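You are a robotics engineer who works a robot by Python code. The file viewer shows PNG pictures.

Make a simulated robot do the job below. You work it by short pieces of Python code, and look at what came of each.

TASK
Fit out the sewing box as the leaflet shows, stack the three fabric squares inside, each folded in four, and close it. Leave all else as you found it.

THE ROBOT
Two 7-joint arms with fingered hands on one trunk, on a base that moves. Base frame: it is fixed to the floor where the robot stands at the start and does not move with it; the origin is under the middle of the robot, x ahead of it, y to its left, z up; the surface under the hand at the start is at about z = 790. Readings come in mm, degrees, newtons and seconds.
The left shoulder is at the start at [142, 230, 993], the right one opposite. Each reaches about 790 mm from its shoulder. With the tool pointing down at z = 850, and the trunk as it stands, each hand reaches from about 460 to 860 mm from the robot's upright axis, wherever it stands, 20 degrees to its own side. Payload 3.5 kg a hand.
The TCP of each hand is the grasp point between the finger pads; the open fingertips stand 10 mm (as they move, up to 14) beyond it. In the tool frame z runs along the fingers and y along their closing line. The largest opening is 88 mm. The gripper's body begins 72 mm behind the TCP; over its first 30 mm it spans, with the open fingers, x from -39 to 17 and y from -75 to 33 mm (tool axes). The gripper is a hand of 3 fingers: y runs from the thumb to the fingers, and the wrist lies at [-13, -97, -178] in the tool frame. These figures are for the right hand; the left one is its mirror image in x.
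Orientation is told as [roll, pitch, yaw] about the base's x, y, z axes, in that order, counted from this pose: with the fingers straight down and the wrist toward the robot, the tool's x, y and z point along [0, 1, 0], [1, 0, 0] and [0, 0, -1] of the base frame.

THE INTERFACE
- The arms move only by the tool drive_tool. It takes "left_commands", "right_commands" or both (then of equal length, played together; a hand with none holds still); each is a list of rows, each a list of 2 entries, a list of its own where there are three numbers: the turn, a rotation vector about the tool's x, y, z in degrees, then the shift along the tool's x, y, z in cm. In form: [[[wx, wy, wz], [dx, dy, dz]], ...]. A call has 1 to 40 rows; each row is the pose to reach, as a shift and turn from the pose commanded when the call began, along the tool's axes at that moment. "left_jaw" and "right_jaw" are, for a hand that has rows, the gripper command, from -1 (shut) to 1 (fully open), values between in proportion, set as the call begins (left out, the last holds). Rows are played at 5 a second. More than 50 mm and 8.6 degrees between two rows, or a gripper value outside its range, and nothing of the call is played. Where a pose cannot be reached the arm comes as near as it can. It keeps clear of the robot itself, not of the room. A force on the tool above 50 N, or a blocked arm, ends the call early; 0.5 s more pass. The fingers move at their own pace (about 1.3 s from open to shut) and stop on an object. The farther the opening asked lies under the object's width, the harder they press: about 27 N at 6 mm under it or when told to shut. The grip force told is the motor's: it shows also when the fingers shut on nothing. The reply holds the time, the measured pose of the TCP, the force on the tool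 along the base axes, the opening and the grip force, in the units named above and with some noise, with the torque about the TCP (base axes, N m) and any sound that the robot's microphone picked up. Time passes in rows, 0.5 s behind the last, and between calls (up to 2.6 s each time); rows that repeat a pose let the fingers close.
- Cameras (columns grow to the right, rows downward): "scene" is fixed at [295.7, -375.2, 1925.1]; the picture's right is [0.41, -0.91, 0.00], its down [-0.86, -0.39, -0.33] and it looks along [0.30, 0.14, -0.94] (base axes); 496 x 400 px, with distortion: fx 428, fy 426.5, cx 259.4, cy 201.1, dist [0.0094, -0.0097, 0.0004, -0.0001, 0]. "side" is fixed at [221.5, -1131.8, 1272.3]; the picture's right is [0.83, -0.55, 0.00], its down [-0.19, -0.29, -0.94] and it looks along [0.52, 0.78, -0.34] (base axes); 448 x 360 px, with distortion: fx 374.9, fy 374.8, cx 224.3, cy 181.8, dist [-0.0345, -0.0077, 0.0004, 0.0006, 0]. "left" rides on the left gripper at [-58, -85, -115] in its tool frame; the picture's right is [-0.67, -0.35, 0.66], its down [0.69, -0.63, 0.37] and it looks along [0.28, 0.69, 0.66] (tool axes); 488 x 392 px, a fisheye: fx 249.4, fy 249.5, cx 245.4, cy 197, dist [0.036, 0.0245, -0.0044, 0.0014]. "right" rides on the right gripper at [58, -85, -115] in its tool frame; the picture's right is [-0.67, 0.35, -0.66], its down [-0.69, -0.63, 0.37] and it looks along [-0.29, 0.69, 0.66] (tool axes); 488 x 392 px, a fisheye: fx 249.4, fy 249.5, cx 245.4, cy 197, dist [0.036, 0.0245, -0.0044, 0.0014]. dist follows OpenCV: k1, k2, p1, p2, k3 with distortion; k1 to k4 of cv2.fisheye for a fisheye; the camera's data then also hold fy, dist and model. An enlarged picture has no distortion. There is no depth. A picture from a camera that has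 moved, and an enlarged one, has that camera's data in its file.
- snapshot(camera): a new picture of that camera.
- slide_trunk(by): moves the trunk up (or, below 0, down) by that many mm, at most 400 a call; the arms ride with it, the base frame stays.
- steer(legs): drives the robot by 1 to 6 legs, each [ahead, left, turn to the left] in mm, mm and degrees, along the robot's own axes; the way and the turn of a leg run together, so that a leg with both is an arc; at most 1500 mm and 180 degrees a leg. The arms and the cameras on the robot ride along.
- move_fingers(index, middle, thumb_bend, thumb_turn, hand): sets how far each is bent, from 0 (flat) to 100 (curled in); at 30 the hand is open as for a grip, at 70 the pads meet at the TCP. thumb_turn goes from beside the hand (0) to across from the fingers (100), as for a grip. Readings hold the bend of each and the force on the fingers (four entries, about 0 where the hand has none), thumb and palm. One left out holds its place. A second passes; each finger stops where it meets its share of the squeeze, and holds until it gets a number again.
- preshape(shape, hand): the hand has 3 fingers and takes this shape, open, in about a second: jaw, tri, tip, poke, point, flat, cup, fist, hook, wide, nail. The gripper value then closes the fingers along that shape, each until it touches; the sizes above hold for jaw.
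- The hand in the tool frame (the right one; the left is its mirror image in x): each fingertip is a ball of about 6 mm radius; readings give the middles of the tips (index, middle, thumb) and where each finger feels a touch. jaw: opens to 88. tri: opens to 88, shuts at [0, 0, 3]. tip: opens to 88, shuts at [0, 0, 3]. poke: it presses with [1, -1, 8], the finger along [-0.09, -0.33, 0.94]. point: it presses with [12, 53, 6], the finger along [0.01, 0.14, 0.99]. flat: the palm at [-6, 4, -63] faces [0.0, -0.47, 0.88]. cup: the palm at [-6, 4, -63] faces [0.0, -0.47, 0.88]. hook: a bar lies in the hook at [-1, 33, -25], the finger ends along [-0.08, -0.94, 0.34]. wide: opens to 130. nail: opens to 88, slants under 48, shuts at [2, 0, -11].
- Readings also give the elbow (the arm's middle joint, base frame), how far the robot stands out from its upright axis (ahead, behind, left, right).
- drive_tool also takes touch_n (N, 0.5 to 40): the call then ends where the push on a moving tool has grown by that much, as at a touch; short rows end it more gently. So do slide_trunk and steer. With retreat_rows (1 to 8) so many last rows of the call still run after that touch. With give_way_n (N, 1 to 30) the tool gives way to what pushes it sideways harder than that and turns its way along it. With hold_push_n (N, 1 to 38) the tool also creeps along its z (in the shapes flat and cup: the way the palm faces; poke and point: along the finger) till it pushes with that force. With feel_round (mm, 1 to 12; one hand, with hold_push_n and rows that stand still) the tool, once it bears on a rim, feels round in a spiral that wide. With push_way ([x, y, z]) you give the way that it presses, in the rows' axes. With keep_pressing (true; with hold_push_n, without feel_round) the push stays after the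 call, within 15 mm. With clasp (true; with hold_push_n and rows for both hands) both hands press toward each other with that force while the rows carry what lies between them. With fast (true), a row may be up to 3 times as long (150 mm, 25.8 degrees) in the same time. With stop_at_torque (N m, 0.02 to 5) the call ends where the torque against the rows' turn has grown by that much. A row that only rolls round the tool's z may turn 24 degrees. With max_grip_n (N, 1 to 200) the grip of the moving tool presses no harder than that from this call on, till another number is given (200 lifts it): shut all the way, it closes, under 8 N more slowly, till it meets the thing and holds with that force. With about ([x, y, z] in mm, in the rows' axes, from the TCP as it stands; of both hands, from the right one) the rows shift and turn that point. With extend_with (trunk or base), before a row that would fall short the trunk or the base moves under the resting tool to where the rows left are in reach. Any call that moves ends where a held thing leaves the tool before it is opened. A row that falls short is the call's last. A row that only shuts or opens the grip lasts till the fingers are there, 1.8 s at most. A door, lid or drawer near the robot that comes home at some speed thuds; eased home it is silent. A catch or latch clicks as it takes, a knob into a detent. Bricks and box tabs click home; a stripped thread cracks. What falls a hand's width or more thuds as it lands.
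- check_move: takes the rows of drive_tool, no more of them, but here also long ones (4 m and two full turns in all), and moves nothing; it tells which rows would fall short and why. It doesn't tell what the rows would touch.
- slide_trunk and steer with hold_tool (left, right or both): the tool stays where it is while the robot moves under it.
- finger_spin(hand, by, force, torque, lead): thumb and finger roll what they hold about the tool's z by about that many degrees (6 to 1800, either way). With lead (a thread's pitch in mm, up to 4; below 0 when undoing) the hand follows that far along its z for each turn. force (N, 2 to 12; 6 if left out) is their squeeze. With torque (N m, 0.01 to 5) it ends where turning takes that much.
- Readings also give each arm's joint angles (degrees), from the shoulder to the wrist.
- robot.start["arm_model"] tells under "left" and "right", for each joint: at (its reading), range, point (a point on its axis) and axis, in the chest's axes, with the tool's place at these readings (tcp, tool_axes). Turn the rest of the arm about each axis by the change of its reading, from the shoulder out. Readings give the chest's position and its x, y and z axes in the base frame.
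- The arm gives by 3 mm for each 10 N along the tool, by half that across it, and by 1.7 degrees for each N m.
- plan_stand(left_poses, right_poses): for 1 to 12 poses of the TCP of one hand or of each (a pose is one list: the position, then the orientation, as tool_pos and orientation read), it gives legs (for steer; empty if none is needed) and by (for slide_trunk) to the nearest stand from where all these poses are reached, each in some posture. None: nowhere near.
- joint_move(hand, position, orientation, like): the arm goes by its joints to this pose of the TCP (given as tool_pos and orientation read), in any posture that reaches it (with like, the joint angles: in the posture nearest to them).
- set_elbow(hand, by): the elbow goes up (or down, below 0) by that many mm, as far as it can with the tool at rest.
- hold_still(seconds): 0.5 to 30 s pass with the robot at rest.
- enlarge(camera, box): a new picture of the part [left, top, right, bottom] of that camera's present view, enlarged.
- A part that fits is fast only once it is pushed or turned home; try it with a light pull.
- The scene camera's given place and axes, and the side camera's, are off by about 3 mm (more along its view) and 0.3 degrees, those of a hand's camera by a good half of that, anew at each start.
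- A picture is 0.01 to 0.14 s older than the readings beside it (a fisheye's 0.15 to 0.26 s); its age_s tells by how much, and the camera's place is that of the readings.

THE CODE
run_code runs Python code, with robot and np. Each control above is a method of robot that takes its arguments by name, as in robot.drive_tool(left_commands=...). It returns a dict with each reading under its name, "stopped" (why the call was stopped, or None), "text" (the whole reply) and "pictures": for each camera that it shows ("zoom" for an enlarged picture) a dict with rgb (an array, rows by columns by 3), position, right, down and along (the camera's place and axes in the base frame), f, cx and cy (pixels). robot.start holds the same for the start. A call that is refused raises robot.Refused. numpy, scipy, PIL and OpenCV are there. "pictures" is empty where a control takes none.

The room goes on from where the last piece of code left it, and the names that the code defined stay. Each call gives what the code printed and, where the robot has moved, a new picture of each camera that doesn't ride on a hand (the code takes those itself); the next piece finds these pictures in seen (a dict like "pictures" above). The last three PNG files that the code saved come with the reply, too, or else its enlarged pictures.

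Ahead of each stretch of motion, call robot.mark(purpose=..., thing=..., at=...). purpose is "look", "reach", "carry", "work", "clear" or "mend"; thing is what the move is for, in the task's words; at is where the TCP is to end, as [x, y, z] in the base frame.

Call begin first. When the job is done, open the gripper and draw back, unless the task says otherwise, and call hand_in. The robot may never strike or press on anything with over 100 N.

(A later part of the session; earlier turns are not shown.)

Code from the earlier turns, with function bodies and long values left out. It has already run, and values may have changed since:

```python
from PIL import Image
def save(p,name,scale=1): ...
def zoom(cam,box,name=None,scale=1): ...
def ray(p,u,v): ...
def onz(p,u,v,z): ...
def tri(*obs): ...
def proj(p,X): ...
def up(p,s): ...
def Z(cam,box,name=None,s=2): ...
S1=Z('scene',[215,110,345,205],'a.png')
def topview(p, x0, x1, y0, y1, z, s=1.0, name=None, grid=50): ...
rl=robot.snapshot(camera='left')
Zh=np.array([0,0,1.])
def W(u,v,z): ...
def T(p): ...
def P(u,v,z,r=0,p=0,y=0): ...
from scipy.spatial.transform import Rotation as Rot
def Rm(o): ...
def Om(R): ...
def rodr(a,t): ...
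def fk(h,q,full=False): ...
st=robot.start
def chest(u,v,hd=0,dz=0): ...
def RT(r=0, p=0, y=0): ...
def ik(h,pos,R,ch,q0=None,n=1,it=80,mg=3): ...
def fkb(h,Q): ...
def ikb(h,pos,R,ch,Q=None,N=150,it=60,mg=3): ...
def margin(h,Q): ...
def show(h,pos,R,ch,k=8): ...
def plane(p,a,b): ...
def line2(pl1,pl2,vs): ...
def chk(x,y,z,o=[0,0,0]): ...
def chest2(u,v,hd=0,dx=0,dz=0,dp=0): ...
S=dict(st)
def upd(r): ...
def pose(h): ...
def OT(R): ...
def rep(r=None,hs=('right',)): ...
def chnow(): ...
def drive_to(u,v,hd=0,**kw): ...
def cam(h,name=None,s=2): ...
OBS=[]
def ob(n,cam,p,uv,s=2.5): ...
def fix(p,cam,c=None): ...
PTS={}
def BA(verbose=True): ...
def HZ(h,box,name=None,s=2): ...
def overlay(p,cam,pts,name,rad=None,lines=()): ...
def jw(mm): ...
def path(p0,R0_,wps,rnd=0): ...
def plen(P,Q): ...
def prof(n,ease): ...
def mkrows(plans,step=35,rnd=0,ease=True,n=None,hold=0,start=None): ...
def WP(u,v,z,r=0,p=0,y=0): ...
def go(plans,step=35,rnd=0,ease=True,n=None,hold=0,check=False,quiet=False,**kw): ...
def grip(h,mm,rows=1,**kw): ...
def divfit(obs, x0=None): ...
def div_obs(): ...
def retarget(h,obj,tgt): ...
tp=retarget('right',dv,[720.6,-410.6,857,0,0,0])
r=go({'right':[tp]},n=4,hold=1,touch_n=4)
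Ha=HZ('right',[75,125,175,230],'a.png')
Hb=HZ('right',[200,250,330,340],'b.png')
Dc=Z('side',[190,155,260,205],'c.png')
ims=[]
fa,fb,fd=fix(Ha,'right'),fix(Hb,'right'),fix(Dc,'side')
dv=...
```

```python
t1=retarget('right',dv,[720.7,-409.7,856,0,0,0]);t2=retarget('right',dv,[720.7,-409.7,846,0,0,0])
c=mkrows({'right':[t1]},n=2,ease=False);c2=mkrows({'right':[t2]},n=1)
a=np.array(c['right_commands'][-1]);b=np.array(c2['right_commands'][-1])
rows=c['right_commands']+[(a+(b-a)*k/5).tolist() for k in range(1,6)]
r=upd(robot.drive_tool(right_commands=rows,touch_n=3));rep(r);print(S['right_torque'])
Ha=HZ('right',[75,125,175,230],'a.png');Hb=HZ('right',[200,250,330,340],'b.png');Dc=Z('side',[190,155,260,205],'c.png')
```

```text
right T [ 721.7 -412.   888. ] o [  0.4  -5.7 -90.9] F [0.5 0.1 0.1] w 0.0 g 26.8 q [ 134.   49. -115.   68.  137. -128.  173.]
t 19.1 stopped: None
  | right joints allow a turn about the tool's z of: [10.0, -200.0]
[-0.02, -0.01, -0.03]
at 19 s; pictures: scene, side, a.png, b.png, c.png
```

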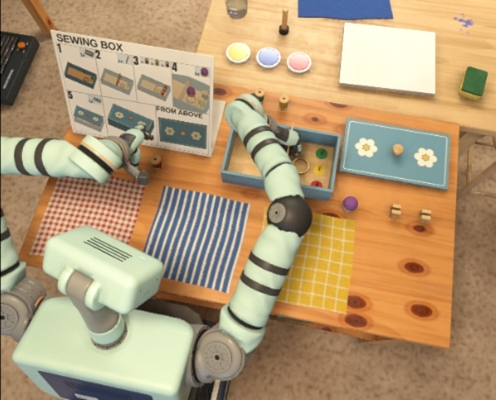

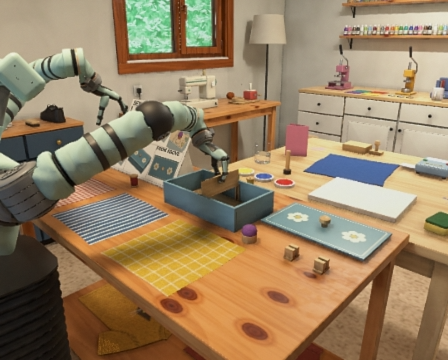

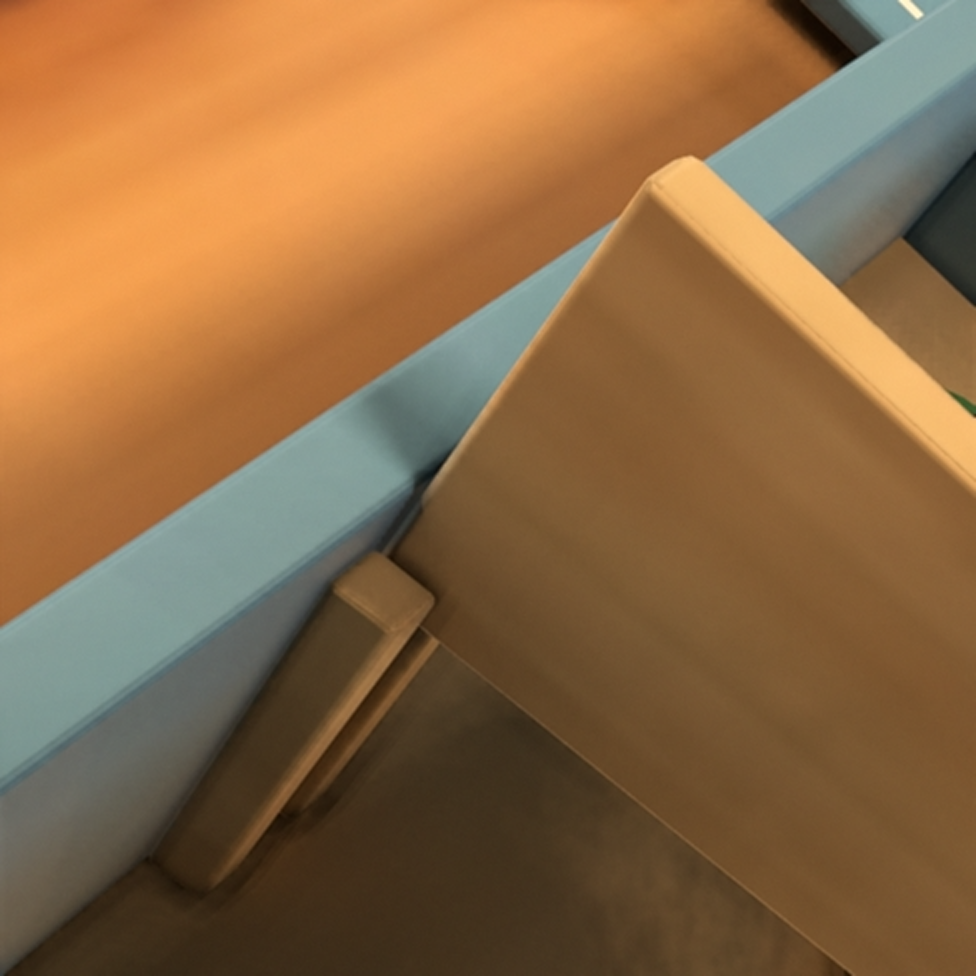

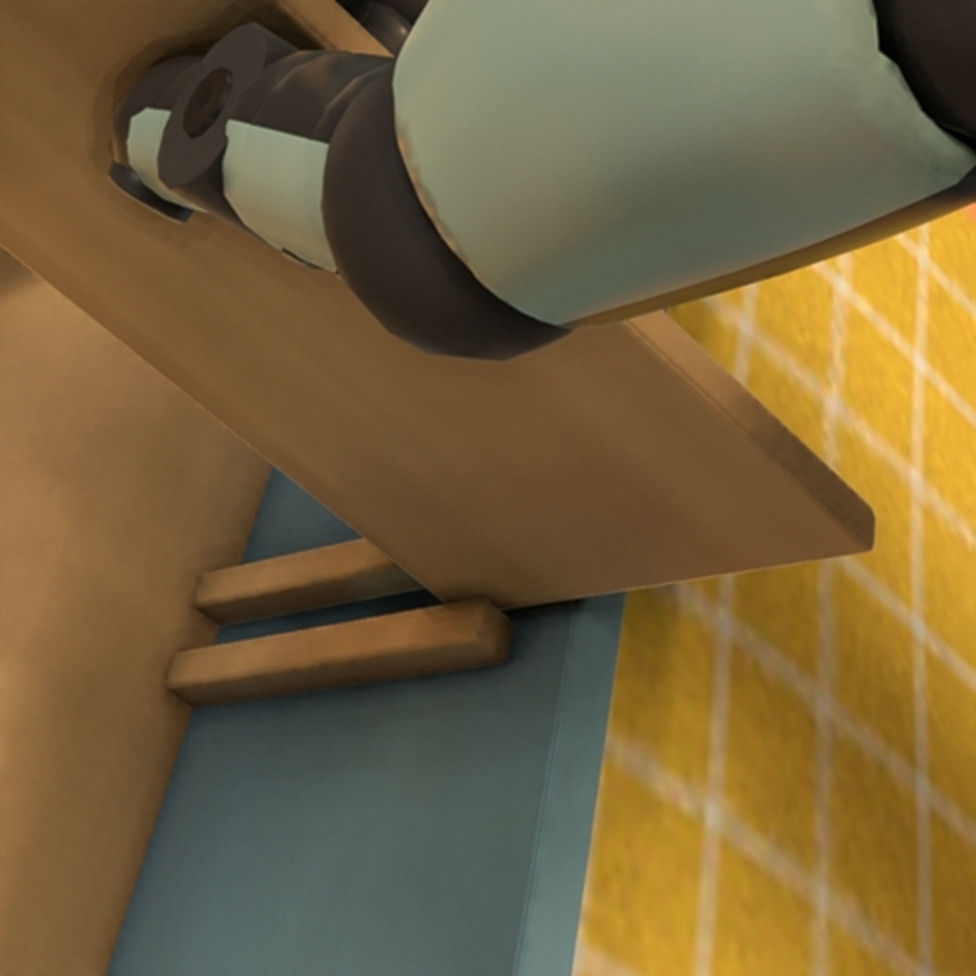

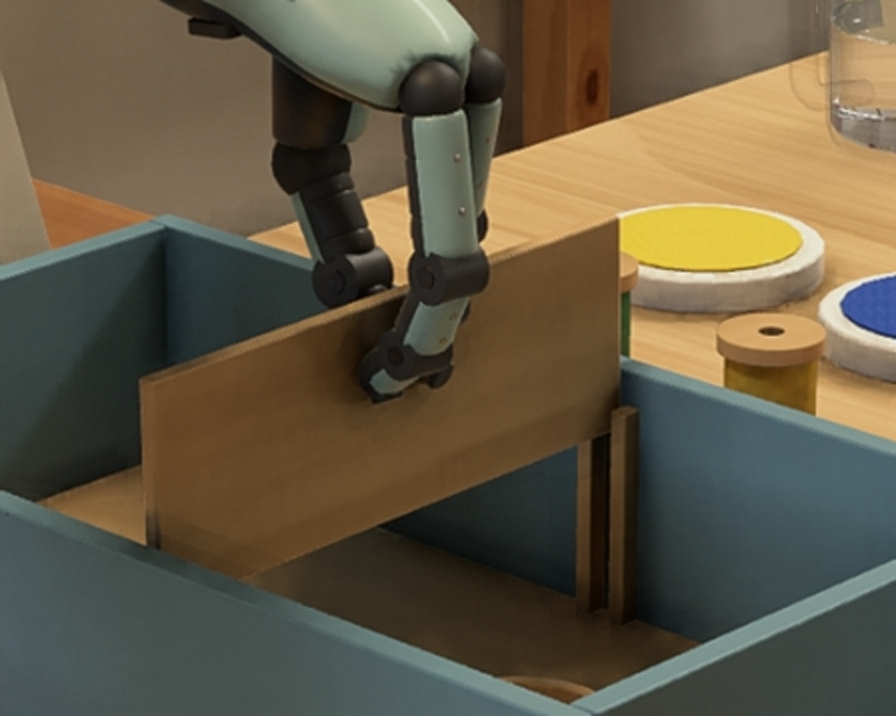

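```python
def rel(h,du=0,dv=0,dz=0):
    p,R=pose(h);return (p+W(du,dv,dz),R)
r=go({'right':[rel('right',0,0.4,-53)]},n=11,ease=False,touch_n=6);print(S['right_torque'])
Ha=HZ('right',[60,110,340,370],'a.png')
```

```text
right T [ 721.8 -411.6  837.6] o [  0.4  -5.6 -90.9] F [ 0.3 -2.6  0.4] w 0.0 g 27.3 q [ 129.   48. -114.   70.  132. -123.  173.]
t 22.1 stopped: stopped in row 11 (right hand): the force on the tool changed by as much as was asked; the commanded pose now lies on the row's line, as far along as the tool got
  | right joints allow a turn about the tool's z of: [20.0, -200.0]
  | stopped in row 11 (right hand): the force on the tool changed by as much as was asked; the commanded pose now lies on the row's line, as far along as the tool got
[0.01, 0.02, -0.06]
at 22 s; pictures: scene, side, a.png
```

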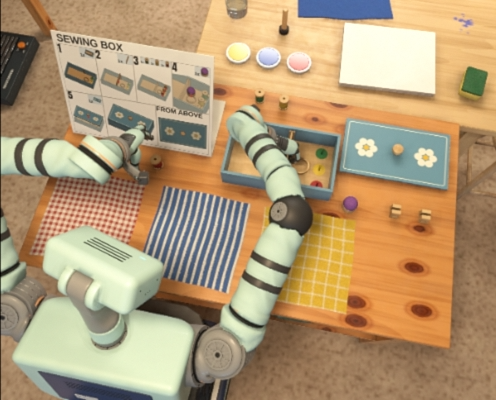

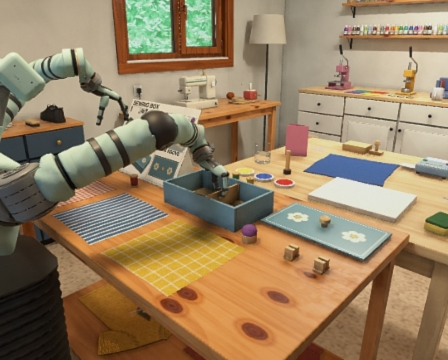

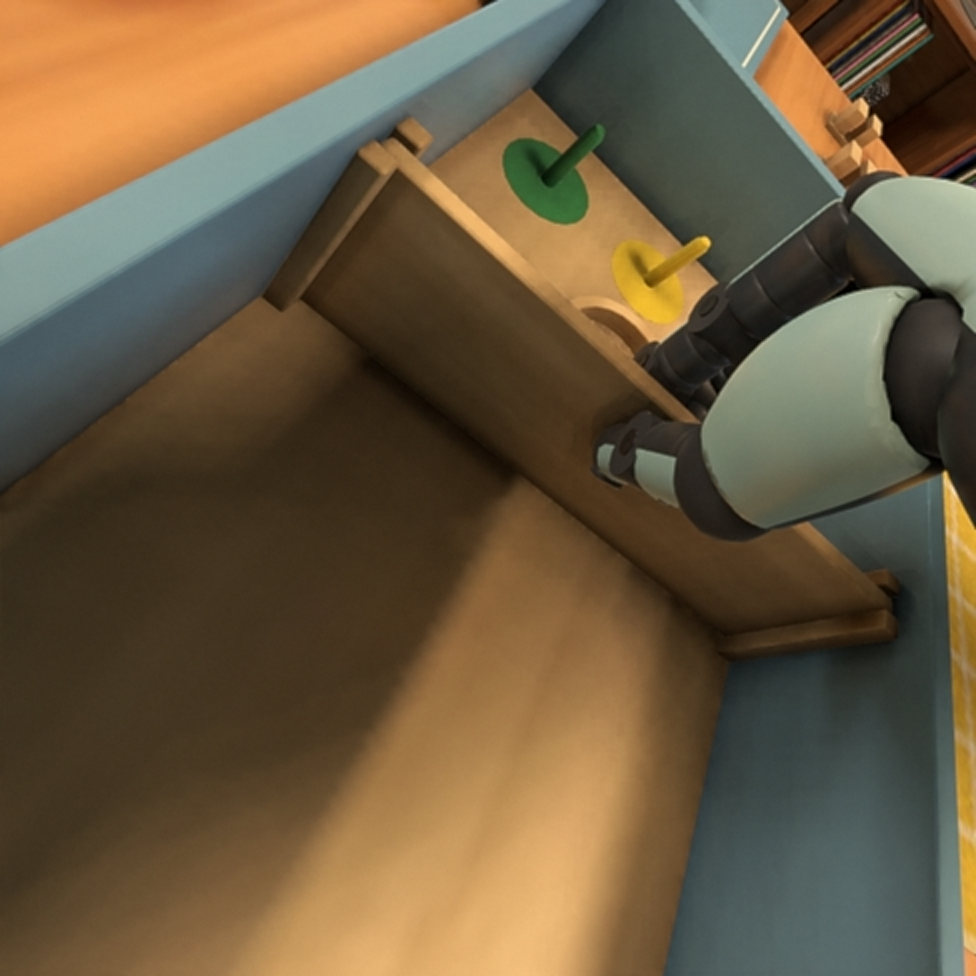

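```python
Hp=HZ('right',[165,115,255,205],'b.png')
robot.mark(purpose='clear',thing='divider',at=W(722,-411,890).tolist())
r=grip('right',30)
robot.mark(purpose='reach',thing='green spool',at=W(921.7,-293.6,822).tolist())
r=go({'right':[rel('right',0,0,62),WP(810,-320,905,0,0,12)]},rnd=20,step=38,right_jaw=jw(50))
r=upd(robot.slide_trunk(by=-75,hold_tool='right'));rep(r,('left','right'));print(S['chest position'],S['chest axes'],S['trunk travel left (down, up)'])
for p_ in [0,-3,-6,-9]:
    go({'right':[WP(900,-297,870,0,p_,12),WP(921.7,-293.6,850,0,p_,12),WP(921.7,-293.6,822,0,p_,12)]},rnd=10,step=25,check=True)
cam('right','a.png');
```

```text
right T [ 721.9 -410.8  836.5] o [  0.4  -5.6 -90.9] F [-0.   0.4  0.3] w 31.7 g 0.1 q [ 129.   48. -114.   70.  132. -123.  173.]
t 23.6 stopped: None
  | right joints allow a turn about the tool's z of: [20.0, -200.0]
[[5.1, 21.4, 3.3], [-10.0, 19.8, 4.0], [-0.2, -21.9, 1.8]] [0.1, 0.0, 0.0, 0.0, 0.1, 0.0]
right T [ 810.7 -320.6  906.7] o [ 0.1 -0.2 12. ] F [-0.5 -1.  -0.4] w 48.6 g 0.1 q [114.  55. -73.  64. 104. -76.  46.]
t 27.6 stopped: None
  | right joints allow a turn about the tool's z of: [80.0, -50.0]
left T [564.1 -95.  972.8] o [ 0.2  0.1 -0.3] F [ 0.   0.1 -0.2] w 87.7 g 0.1 q [ 170.   60.  -89.  109.  138. -108.  118.]
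right T [ 810.2 -320.7  907.9] o [ 0.1 -0.4 11.7] F [-0.4  0.2 -0.2] w 48.6 g 0.1 q [133.  62. -72.  70. 113. -91.  54.]
t 29.5 stopped: None
[206.6, -87.8, 882.2] [[0.8337, 0.1911, -0.5182], [-0.2231, 0.9748, 0.0004], [0.5052, 0.1153, 0.8553]] [0.0, 455.0]
8 rows: right hand would fall short: row 5, 6, 7, 8 (row 5: the arm is stretched; short by 6.0 mm and 0.0 degrees; no clear posture reaches the last pose from here; it does with the base 100.0 mm ahead and 0.0 to the left; it does with the tool turned by [13.0, -27.0, 0.0] degrees about the base axes; with extend_with the robot looks for a place from which the rows are in reach)
right fingertips at the last pose, as now bent (base frame): [[991.0, -57.0, 817.0], [996.0, -70.0, 817.0], [936.0, -89.0, 819.0]]
8 rows: right hand would fall short: row 6, 7, 8 (row 6: the arm is stretched; short by 11.0 mm and 0.0 degrees; no clear posture reaches the last pose from here; it does with the base 100.0 mm ahead and 0.0 to the left; it does with the tool turned by [6.0, -14.0, 0.0] degrees about the base axes; with extend_with the robot looks for a place from which the rows are in reach)
right fingertips at the last pose, as now bent (base frame): [[991.0, -57.0, 819.0], [997.0, -70.0, 819.0], [936.0, -89.0, 817.0]]
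8 rows: every row is in reach
right fingertips at the last pose, as now bent (base frame): [[991.0, -57.0, 821.0], [997.0, -70.0, 821.0], [936.0, -89.0, 815.0]]
8 rows: every row is in reach
right fingertips at the last pose, as now bent (base frame): [[991.0, -57.0, 822.0], [997.0, -70.0, 822.0], [936.0, -88.0, 814.0]]
at 29 s; pictures: scene, side, b.png, a.png
```

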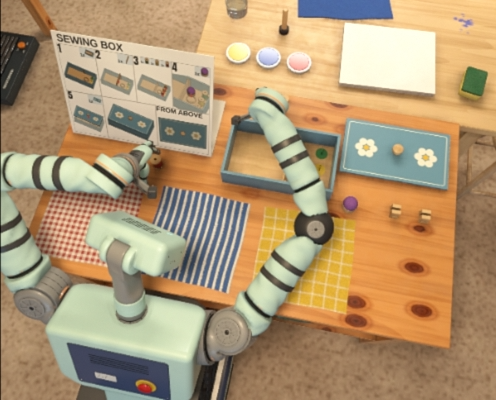

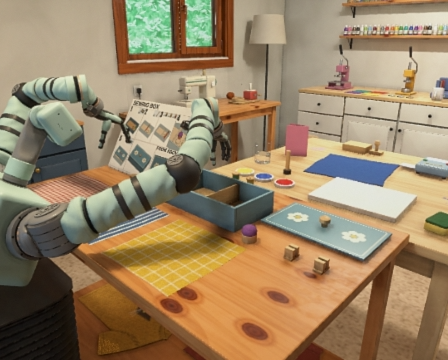

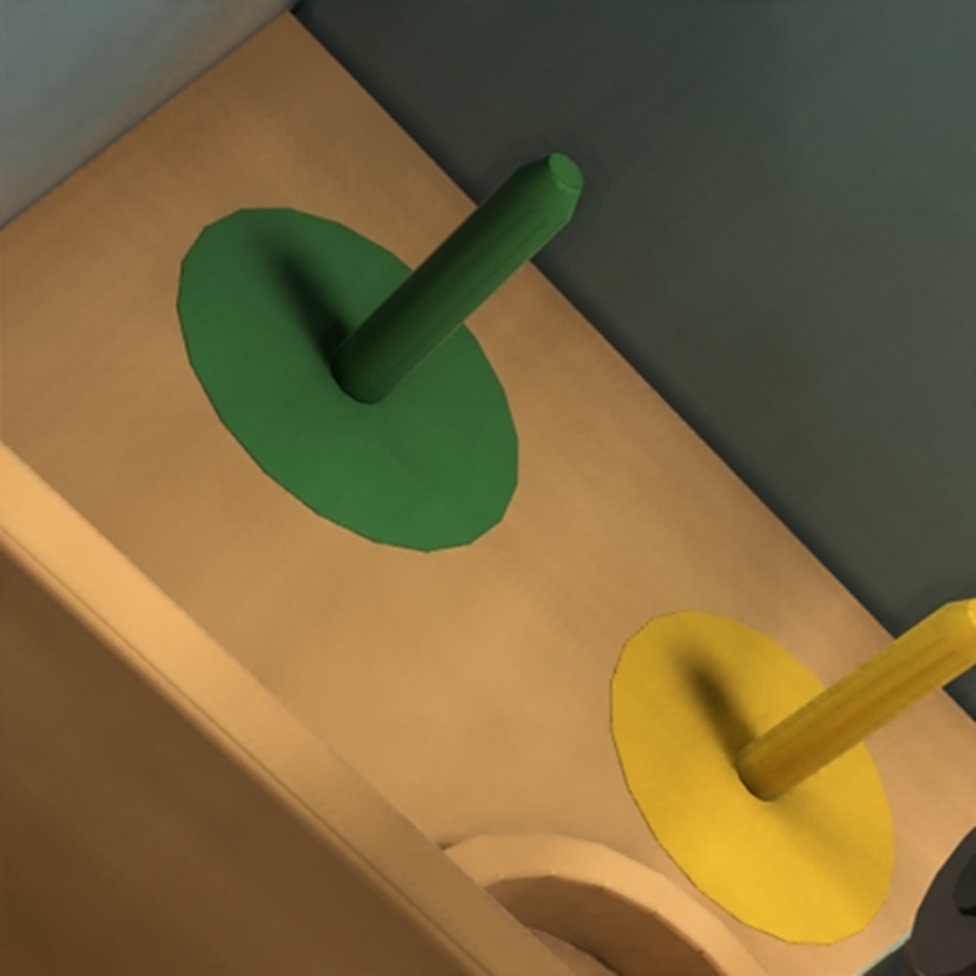

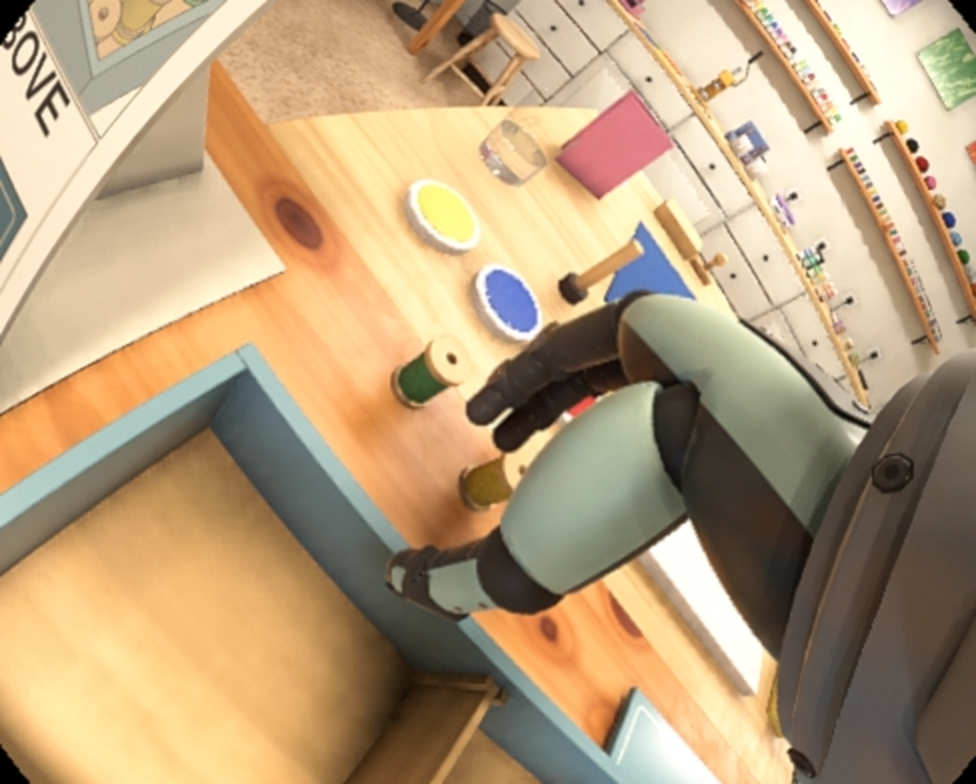

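```python
Ha=HZ('right',[180,150,270,240],'a.png');Hb=HZ('right',[85,150,175,240],'b.png')
fs=fix(S1,'scene');fp=fix(Hp,'right')
print('green disc',T(onz(fs,813.5,364.5,797.6)),T(onz(fp,362,372,797.6)),'yellow',T(onz(fs,794,487,797.6)),T(onz(fp,762,772,797.6)))
print('green tip',[T(onz(fp,565,174,z)) for z in (825,828,831)],'scene y tip',[T(onz(fs,805,455,z)) for z in (825,828,831)], 'red tip',[T(onz(fs,783,586,z)) for z in (825,828,831)])
```

```text
green disc [ 772.6 -505.8  797.6] [ 771.5 -504.7  797.6] yellow [ 720.8 -505.8  797.6] [ 719.7 -504.4  797.6]
green tip [array([ 771.4, -508.5,  825. ]), array([ 771.6, -503.7,  828. ]), array([ 771.7, -498.9,  831. ])] scene y tip [array([ 721.6, -506.2,  825. ]), array([ 720.2, -506. ,  828. ]), array([ 718.8, -505.8,  831. ])] red tip [array([ 668.6, -505.7,  825. ]), array([ 667.3, -505.5,  828. ]), array([ 666.1, -505.3,  831. ])]
at 29 s; pictures: a.png, b.png
```

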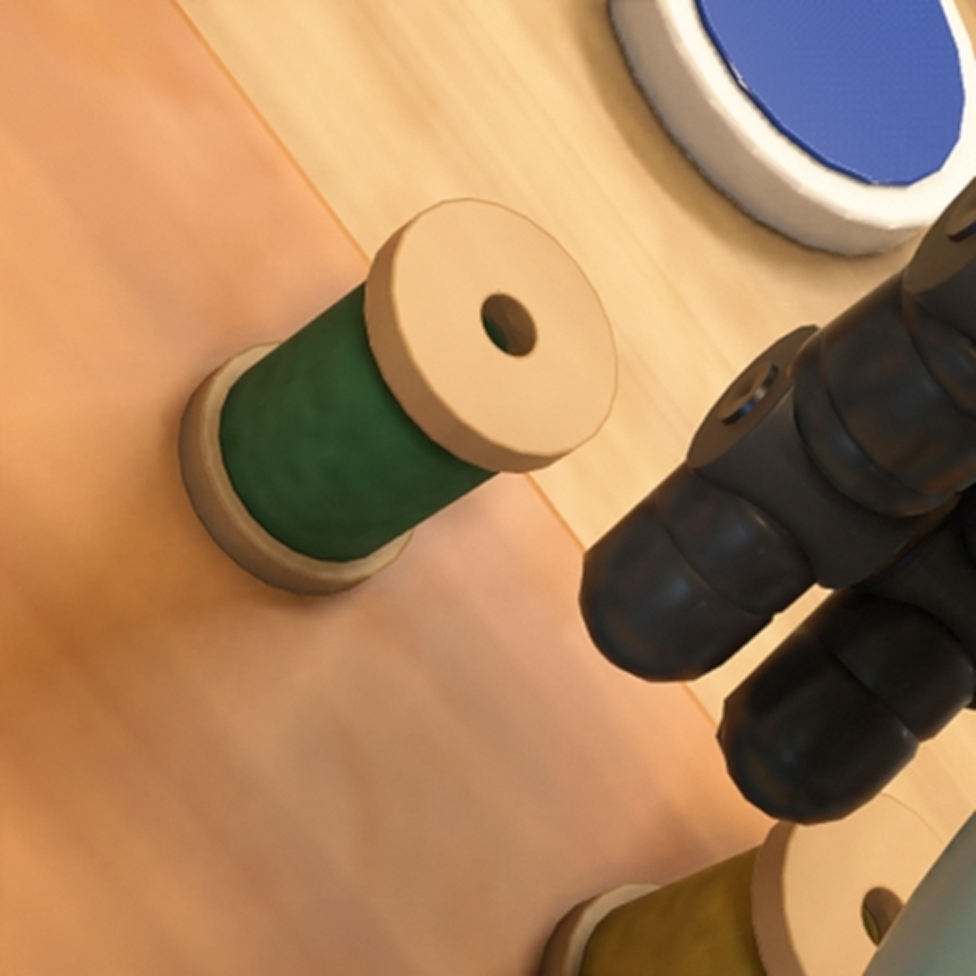

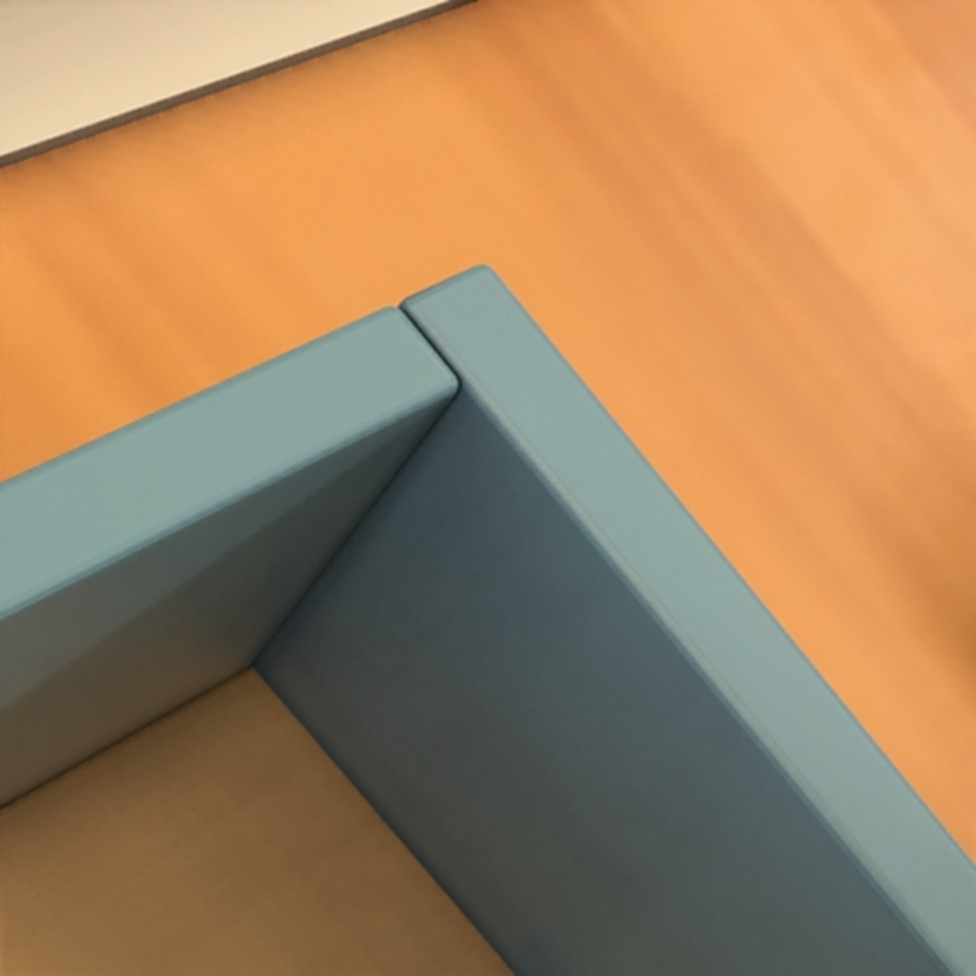

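```python
ob('green','right',Ha,(509,324),5);ob('FLt','right',Hb,(486,261),7);ob('FLf','right',Hb,(252,665),5)
ob('gd','scene',S1,(813.5,364.5),2);ob('gd','right',Hp,(362,372),5);ob('yd','scene',S1,(794,487),2);ob('yd','right',Hp,(762,772),5)
BA()
g=T(PTS['green']);print(T(onz(fix(Ha,'right'),509,324,832.7)))
def at(c,z,r=0,p=0,y=0,off=(0,0,0)):
    R=RT(r,p,y);return (W(c[0],c[1],z)-R@np.array(off,float),R)
gp=at(g,822,0,-6,12,(-1.2,0,0))
r=go({'right':[(gp[0]+W(-22,-4,52),gp[1]),(gp[0]+W(0,0,28),gp[1]),gp]},rnd=10,step=25)
Ha=HZ('right',[150,170,310,330],'a.png')
```

```text
scene [-0.48, 0.45, -0.34, 0.1, 0.02, -0.15]
side [-2.53, 3.18, 0.68, -0.06, 0.1, -0.01]
right [-3.5, 2.16, 1.04, -0.02, 0.04, 0.17]
left [-0.0, -0.0, 0.0, 0.0, 0.0, -0.0]
big [('k1', 'scene', [-0.4, 1.3]), ('k1', 'right', [0.1, -1.5])]
{'FLf': [802.2, -248.1, 796.8], 'FLt': [809.8, -240.3, 862.1], 'FRt': [809.7, -546.3, 862.0], 'NLb': [634.9, -240.2, 790.7], 'NLt': [635.0, -240.4, 862.1], 'NRb': [634.3, -545.6, 790.8], 'NRt': [634.4, -546.5, 862.1], 'TL': [856.7, 228.7, 1054.9], 'TR': [854.2, -193.8, 1056.8], 'dL': [636.2, -690.3, 851.6], 'dLb': [634.9, -690.0, 797.8], 'dR': [636.2, -847.5, 851.6], 'fl1': [815.6, -629.6, 802.1], 'fl2': [814.9, -800.7, 802.1], 'gd': [772.4, -505.1, 797.3], 'green': [923.2, -293.5, 832.2], 'k1': [623.6, -739.9, 817.1], 'k1b': [619.0, -740.8, 790.9], 'lidNL': [728.0, -562.6, 801.2], 'r1': [799.8, -405.2, 853.1], 'r2': [799.8, -416.2, 853.1], 'red': [651.7, -46.5, 832.2], 'yFR': [590.3, -627.0, 790.7], 'yd': [720.6, -504.8, 797.2], 'yellow': [914.7, -368.6, 832.2]}
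[ 922.6 -293.5  832.7]
right T [ 925.6 -293.2  821.2] o [ 0.  -5.8 11.9] F [-0.1  0.4 -0.1] w 48.8 g 0.1 q [127.  37. -68.  27. 100. -70.  25.]
t 31.6 stopped: None
  | right joints allow a turn about the tool's z of: [30.0, 0.0]
at 32 s; pictures: scene, side, a.png
```

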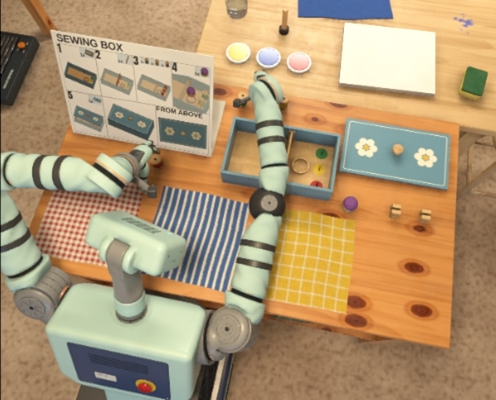

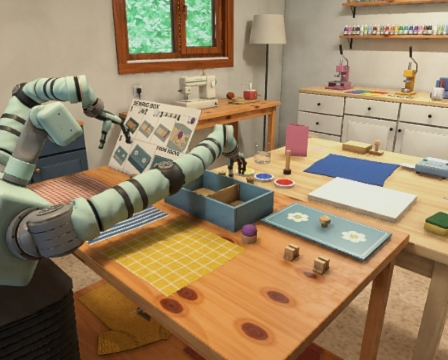

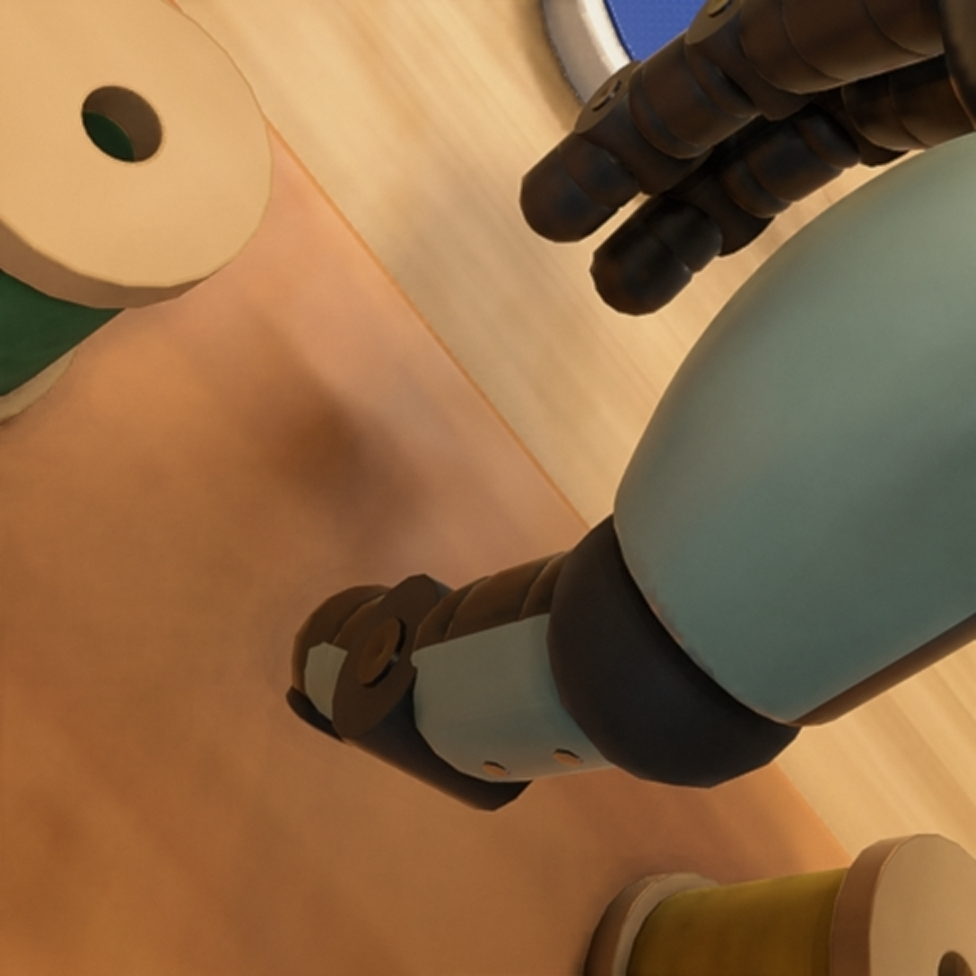

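```python
print(T(onz(fix(Ha,'right'),121,124,832.3)), T(Ha['position']),Ha['age_s'])
cam('right','a.png');Z('scene',[225,60,305,130],'b.png');Z('side',[205,135,265,185],'c.png');print(r['text'])
```

```text
[ 899.9 -246.6  832.3] [ 821.  -255.5  925.8] 0.18
time_s: 31.6
left_tool_pos: [571.1, 38.3, 972.0]
left_orientation: [0.2, 0.1, 12.9]
left_wrist_force: [0.4, -0.9, -1.2]
left_torque: [0.02, 0.02, -0.01]
left_gripper_width: 87.7
left_finger_force: 0.0
left_shape: jaw
left_bend: [30.0, 30.0, 30.0, 97.0]
left_finger forces: [0.0, 0.0, 0.0, 0.1, 0.0, 0.0]
left_fingertips: [[-5.1, 48.6, 1.2], [9.2, 50.2, 3.1], [-0.3, -49.5, 1.2]]
left_joint angles: [169.9, 60.1, -89.2, 109.4, 137.5, -108.5, 117.9]
left_elbow: [357.0, 290.7, 1115.0]
right_tool_pos: [968.1, -74.1, 821.2]
right_orientation: [0.0, -5.8, 25.1]
right_wrist_force: [-0.2, 0.4, -0.1]
right_torque: [-0.01, -0.01, -0.01]
right_gripper_width: 48.8
right_finger_force: 0.1
right_shape: jaw
right_bend: [48.0, 48.0, 50.0, 100.0]
right_finger forces: [0.0, 0.0, 0.1, 0.0, 0.1, 0.1]
right_fingertips: [[4.5, 31.8, 3.5], [-9.4, 31.1, 3.3], [-0.3, -31.0, 2.0]]
right_joint angles: [126.6, 37.0, -67.6, 26.6, 100.2, -70.1, 25.4]
right_elbow: [611.0, -251.0, 934.5]
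right joints allow a turn about the tool's z of: [30.0, 0.0]
trunk travel left (down, up): [0.0, 455.0]
robot x, y, heading: [77.4, -116.7, 13.1]
stands out: [933.0, 251.0, 391.0, 314.0]
chest position: [206.1, -87.4, 882.3]
chest axes: [[0.8332, 0.1908, -0.519], [-0.2232, 0.9748, 0.0], [0.5059, 0.1159, 0.8548]]
at 32 s; pictures: a.png, b.png, c.png
```

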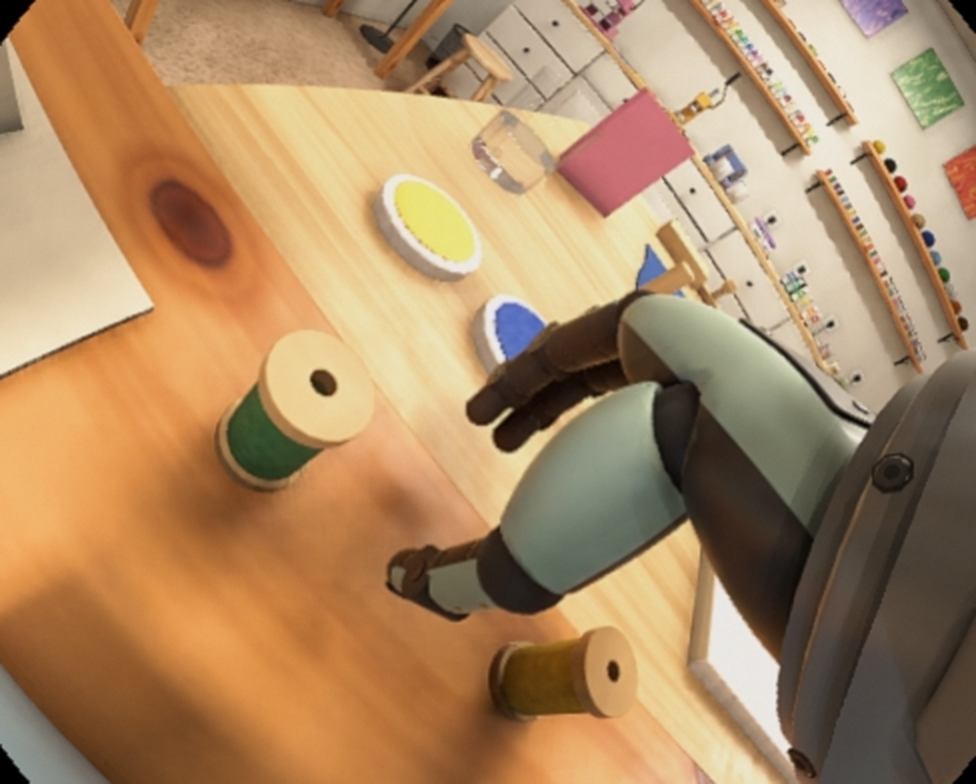

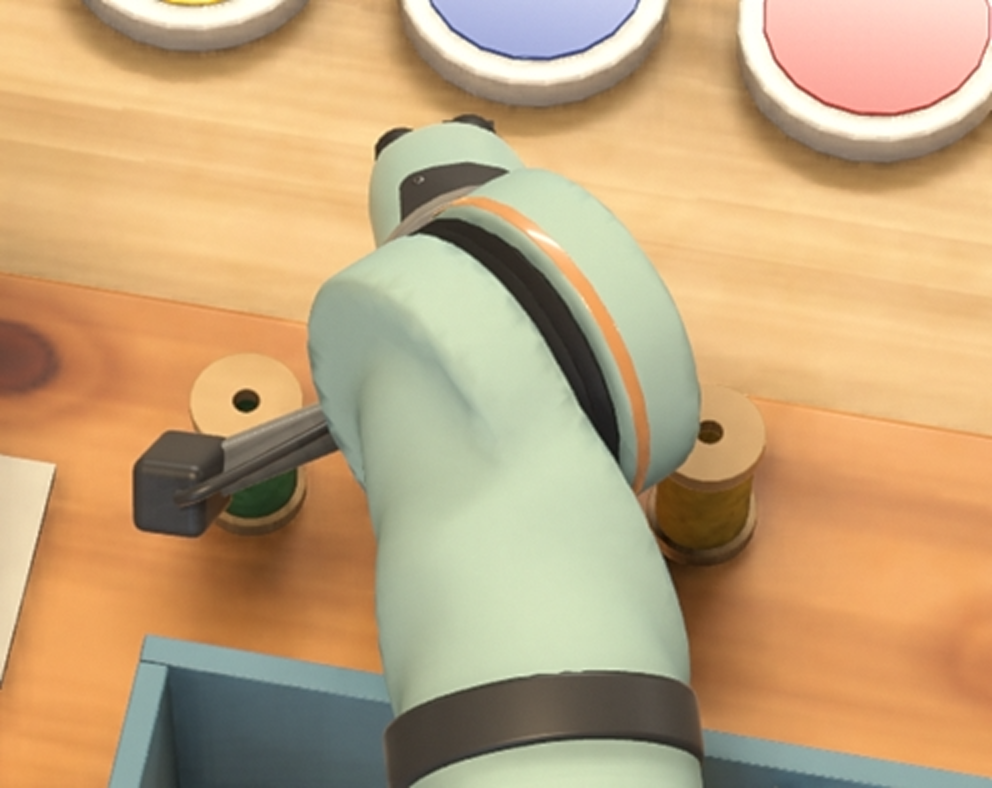

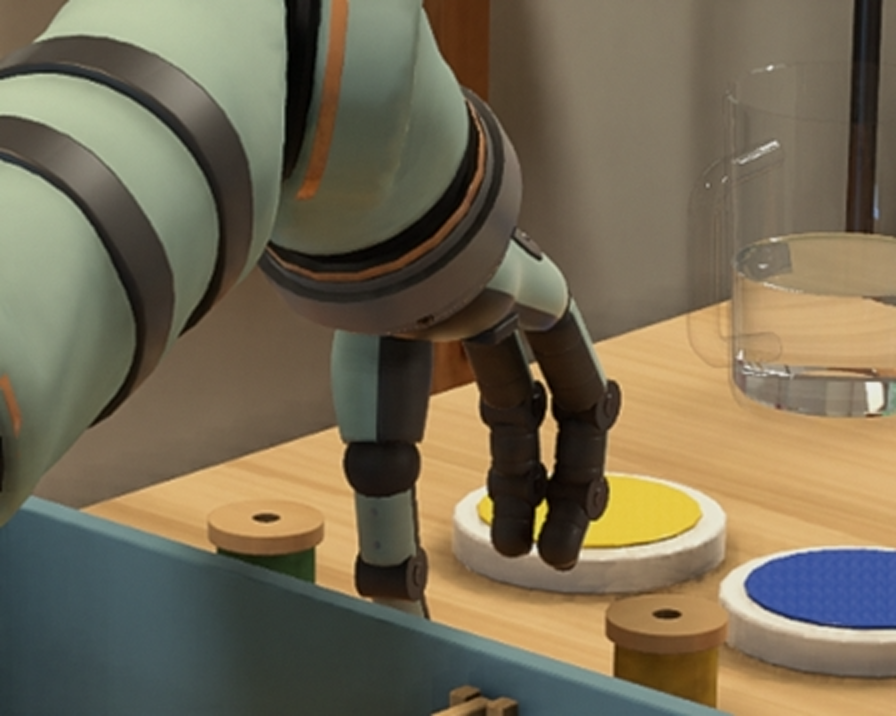

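```python
Sg=Z('scene',[225,60,305,130]);Dg=Z('side',[205,135,265,185])
x,e=tri((fix(Sg,'scene'),246,400),(fix(Dg,'side'),266,517),(fix(Ha,'right'),121,124));g=T(x);print(g,e)
print('yellow',T(onz(fix(Sg,'scene'),710,432,832.3)),T(tri((fix(Sg,'scene'),710,432),(fix(Dg,'side'),666,614))[0]))
gp=at(g,822,0,-4,30,(-1.2,0,0))
plan={'right':[rel('right',-3,0,36),(gp[0]+Zh*36,gp[1])]}
go(plan,step=15,rnd=8,check=True)
go({'right':plan['right']+[gp]},step=15,rnd=8,check=True)
show('right',gp[0]+Zh*36,gp[1],chnow(),3)
```

```text
[ 901.  -246.6  832.1] [0.38849071724040485, 0.499061123610878, 0.7757967027157796]
yellow [ 914.5 -368.6  832.3] [ 914.6 -368.7  832.3]
11 rows: every row is in reach
right fingertips at the last pose, as now bent (base frame): [[949.0, -8.0, 856.0], [959.0, -18.0, 856.0], [907.0, -55.0, 853.0]]
13 rows: every row is in reach
right fingertips at the last pose, as now bent (base frame): [[949.0, -8.0, 820.0], [959.0, -18.0, 820.0], [907.0, -55.0, 817.0]]
    none 2.4331263676902957
at 32 s; pictures: scene, side, 131_zoom.png, 132_zoom.png
```

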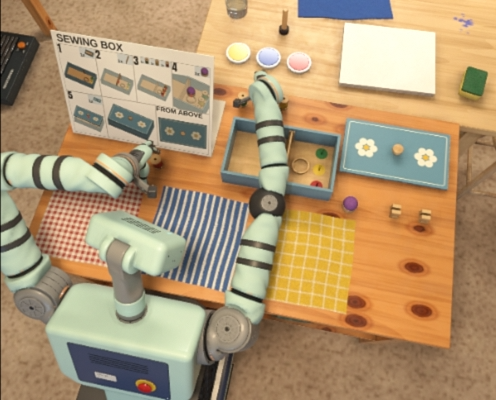

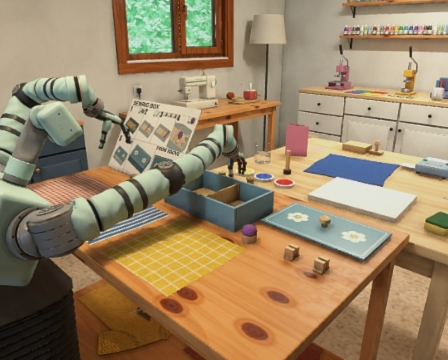

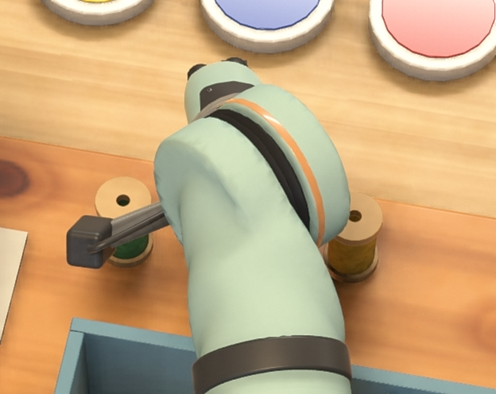

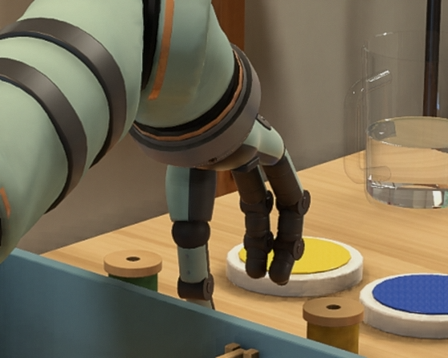

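```python
robot.mark(purpose='mend',thing='green spool',at=W(901,-246,822).tolist())
gp=at(g,822,0,-6,28,(-1.2,0,0))
plan={'right':[WP(911,-274,822,0,-6,21),gp]}
t=go(plan,step=12,rnd=8,check=True)
if t.startswith('every'):
    r=go(plan,step=12,rnd=8,right_jaw=jw(60))
    Ha=HZ('right',[150,170,310,330],'a.png')
```

```text
9 rows: every row is in reach
right fingertips at the last pose, as now bent (base frame): [[950.0, -9.0, 821.0], [959.0, -19.0, 821.0], [906.0, -54.0, 816.0]]
right T [ 895.5 -245.   822. ] o [ 0.  -6.  27.9] F [-0.3  0.9 -0.6] w 57.0 g 0.1 q [124.  41. -66.  40. 107. -70.  18.]
t 34.5 stopped: None
  | right joints allow a turn about the tool's z of: [60.0, -10.0]
at 35 s; pictures: scene, side, a.png
```

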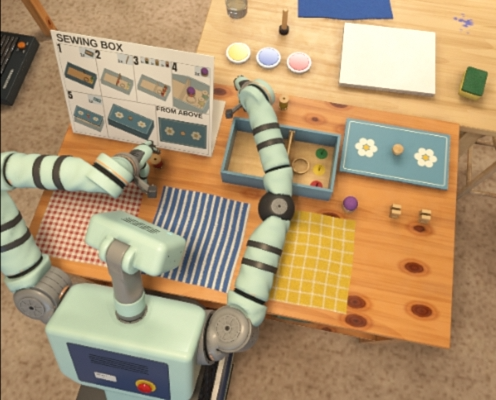

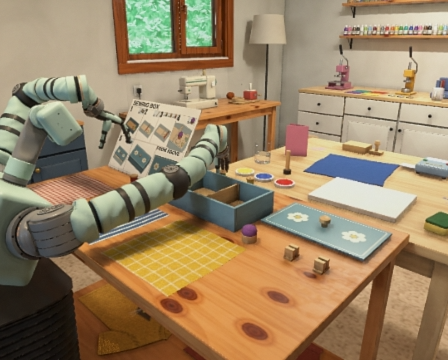

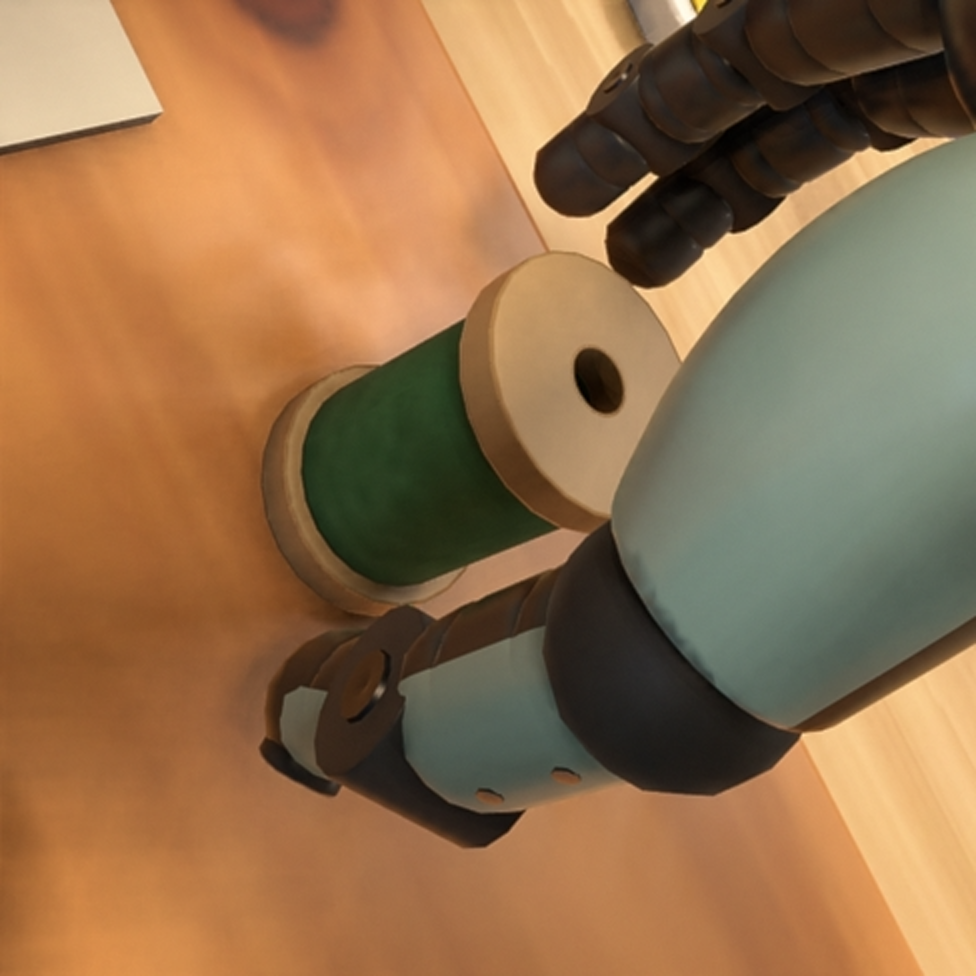

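```python
X=onz(fix(Ha,'right'),599,380,832.2);p,R=pose('right');print(T(X));Xg=X.copy();Xg[2]=p[2]-3;print('tool',R.T@(Xg-p))
print(T(Ha['position']), T(p+R@np.array([58,-85,-115])))
H0=Z('right',[150,170,310,330]);print(T(H0['position']))
```

```text
[ 900.6 -247.6  832.2]
tool [-4.7  2.9  3.3]
[ 785.4 -238.4  926.2] [ 783.1 -238.9  927.5]
[ 785.4 -238.4  926.2]
at 35 s; pictures: 140_zoom.png
```

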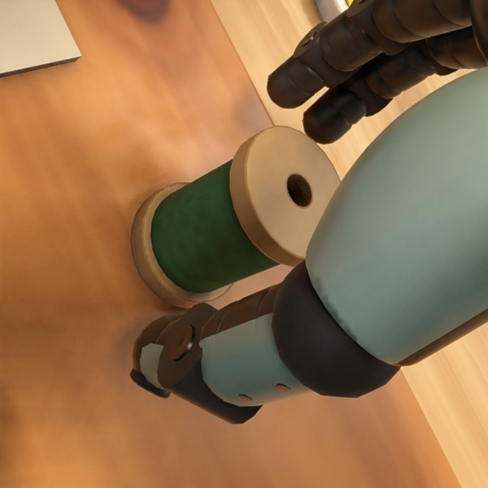

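```python
CT={'right':(np.array([58,-85,-115.]),None),'left':(np.array([-58,-85,-115.]),None)}
Bs=[];ts=[]
for o in OBS:
    if o[1]=='right':
        q=o[2];p,R=q['tool'];Bs.append(R.T@np.array([q['right'],q['down'],q['along']]).T);ts.append(R.T@(q['position']-p))
print(np.unique(np.round(ts,1),axis=0))
Bm=Rot.from_matrix(Bs).mean().as_matrix();print(np.round(Bm.T,3).tolist())
q=rl['pictures']['left'];Bl=Rm(st['left_orientation']).T@np.array([q['right'],q['down'],q['along']]).T
print(np.round(Bl.T,3).tolist(),Rm(st['left_orientation']).T@(q['position']-np.array(st['left_tool_pos'])))
r=upd(robot.drive_tool(right_commands=[[[0,0,0],[-.28,.1,0]]]*5,right_jaw=-1,max_grip_n=10));rep(r);print(S['right_fingertips'],S['right_finger forces'])
Ha=HZ('right',[150,170,310,330],'a.png')
```

```text
[[  57.6  -86.  -114.8]
 [  58.3  -84.9 -115.4]
 [  58.7  -84.7 -114.4]
 [  58.8  -85.  -113.8]
 [  58.9  -85.2 -115.7]]
[[-0.67, 0.348, -0.656], [-0.685, -0.63, 0.366], [-0.286, 0.694, 0.66]]
[[-0.671, -0.347, 0.655], [0.685, -0.629, 0.368], [0.284, 0.696, 0.66]] [ -56.1  -84.4 -114.8]
right T [ 900.1 -246.2  820.9] o [-0. -6. 28.] F [-0.1 -0.9  0. ] w 27.6 g 0.0 q [124.  41. -66.  39. 107. -71.  17.]
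t 36.0 stopped: None
  | right joints allow a turn about the tool's z of: [60.0, -10.0]
[[4.7, 18.9, 3.4], [-9.5, 17.1, 2.7], [0.7, -21.0, 2.1]] [0.6, 0.2, 0.0, 0.1, 0.7, 0.0]
at 36 s; pictures: scene, side, a.png
```

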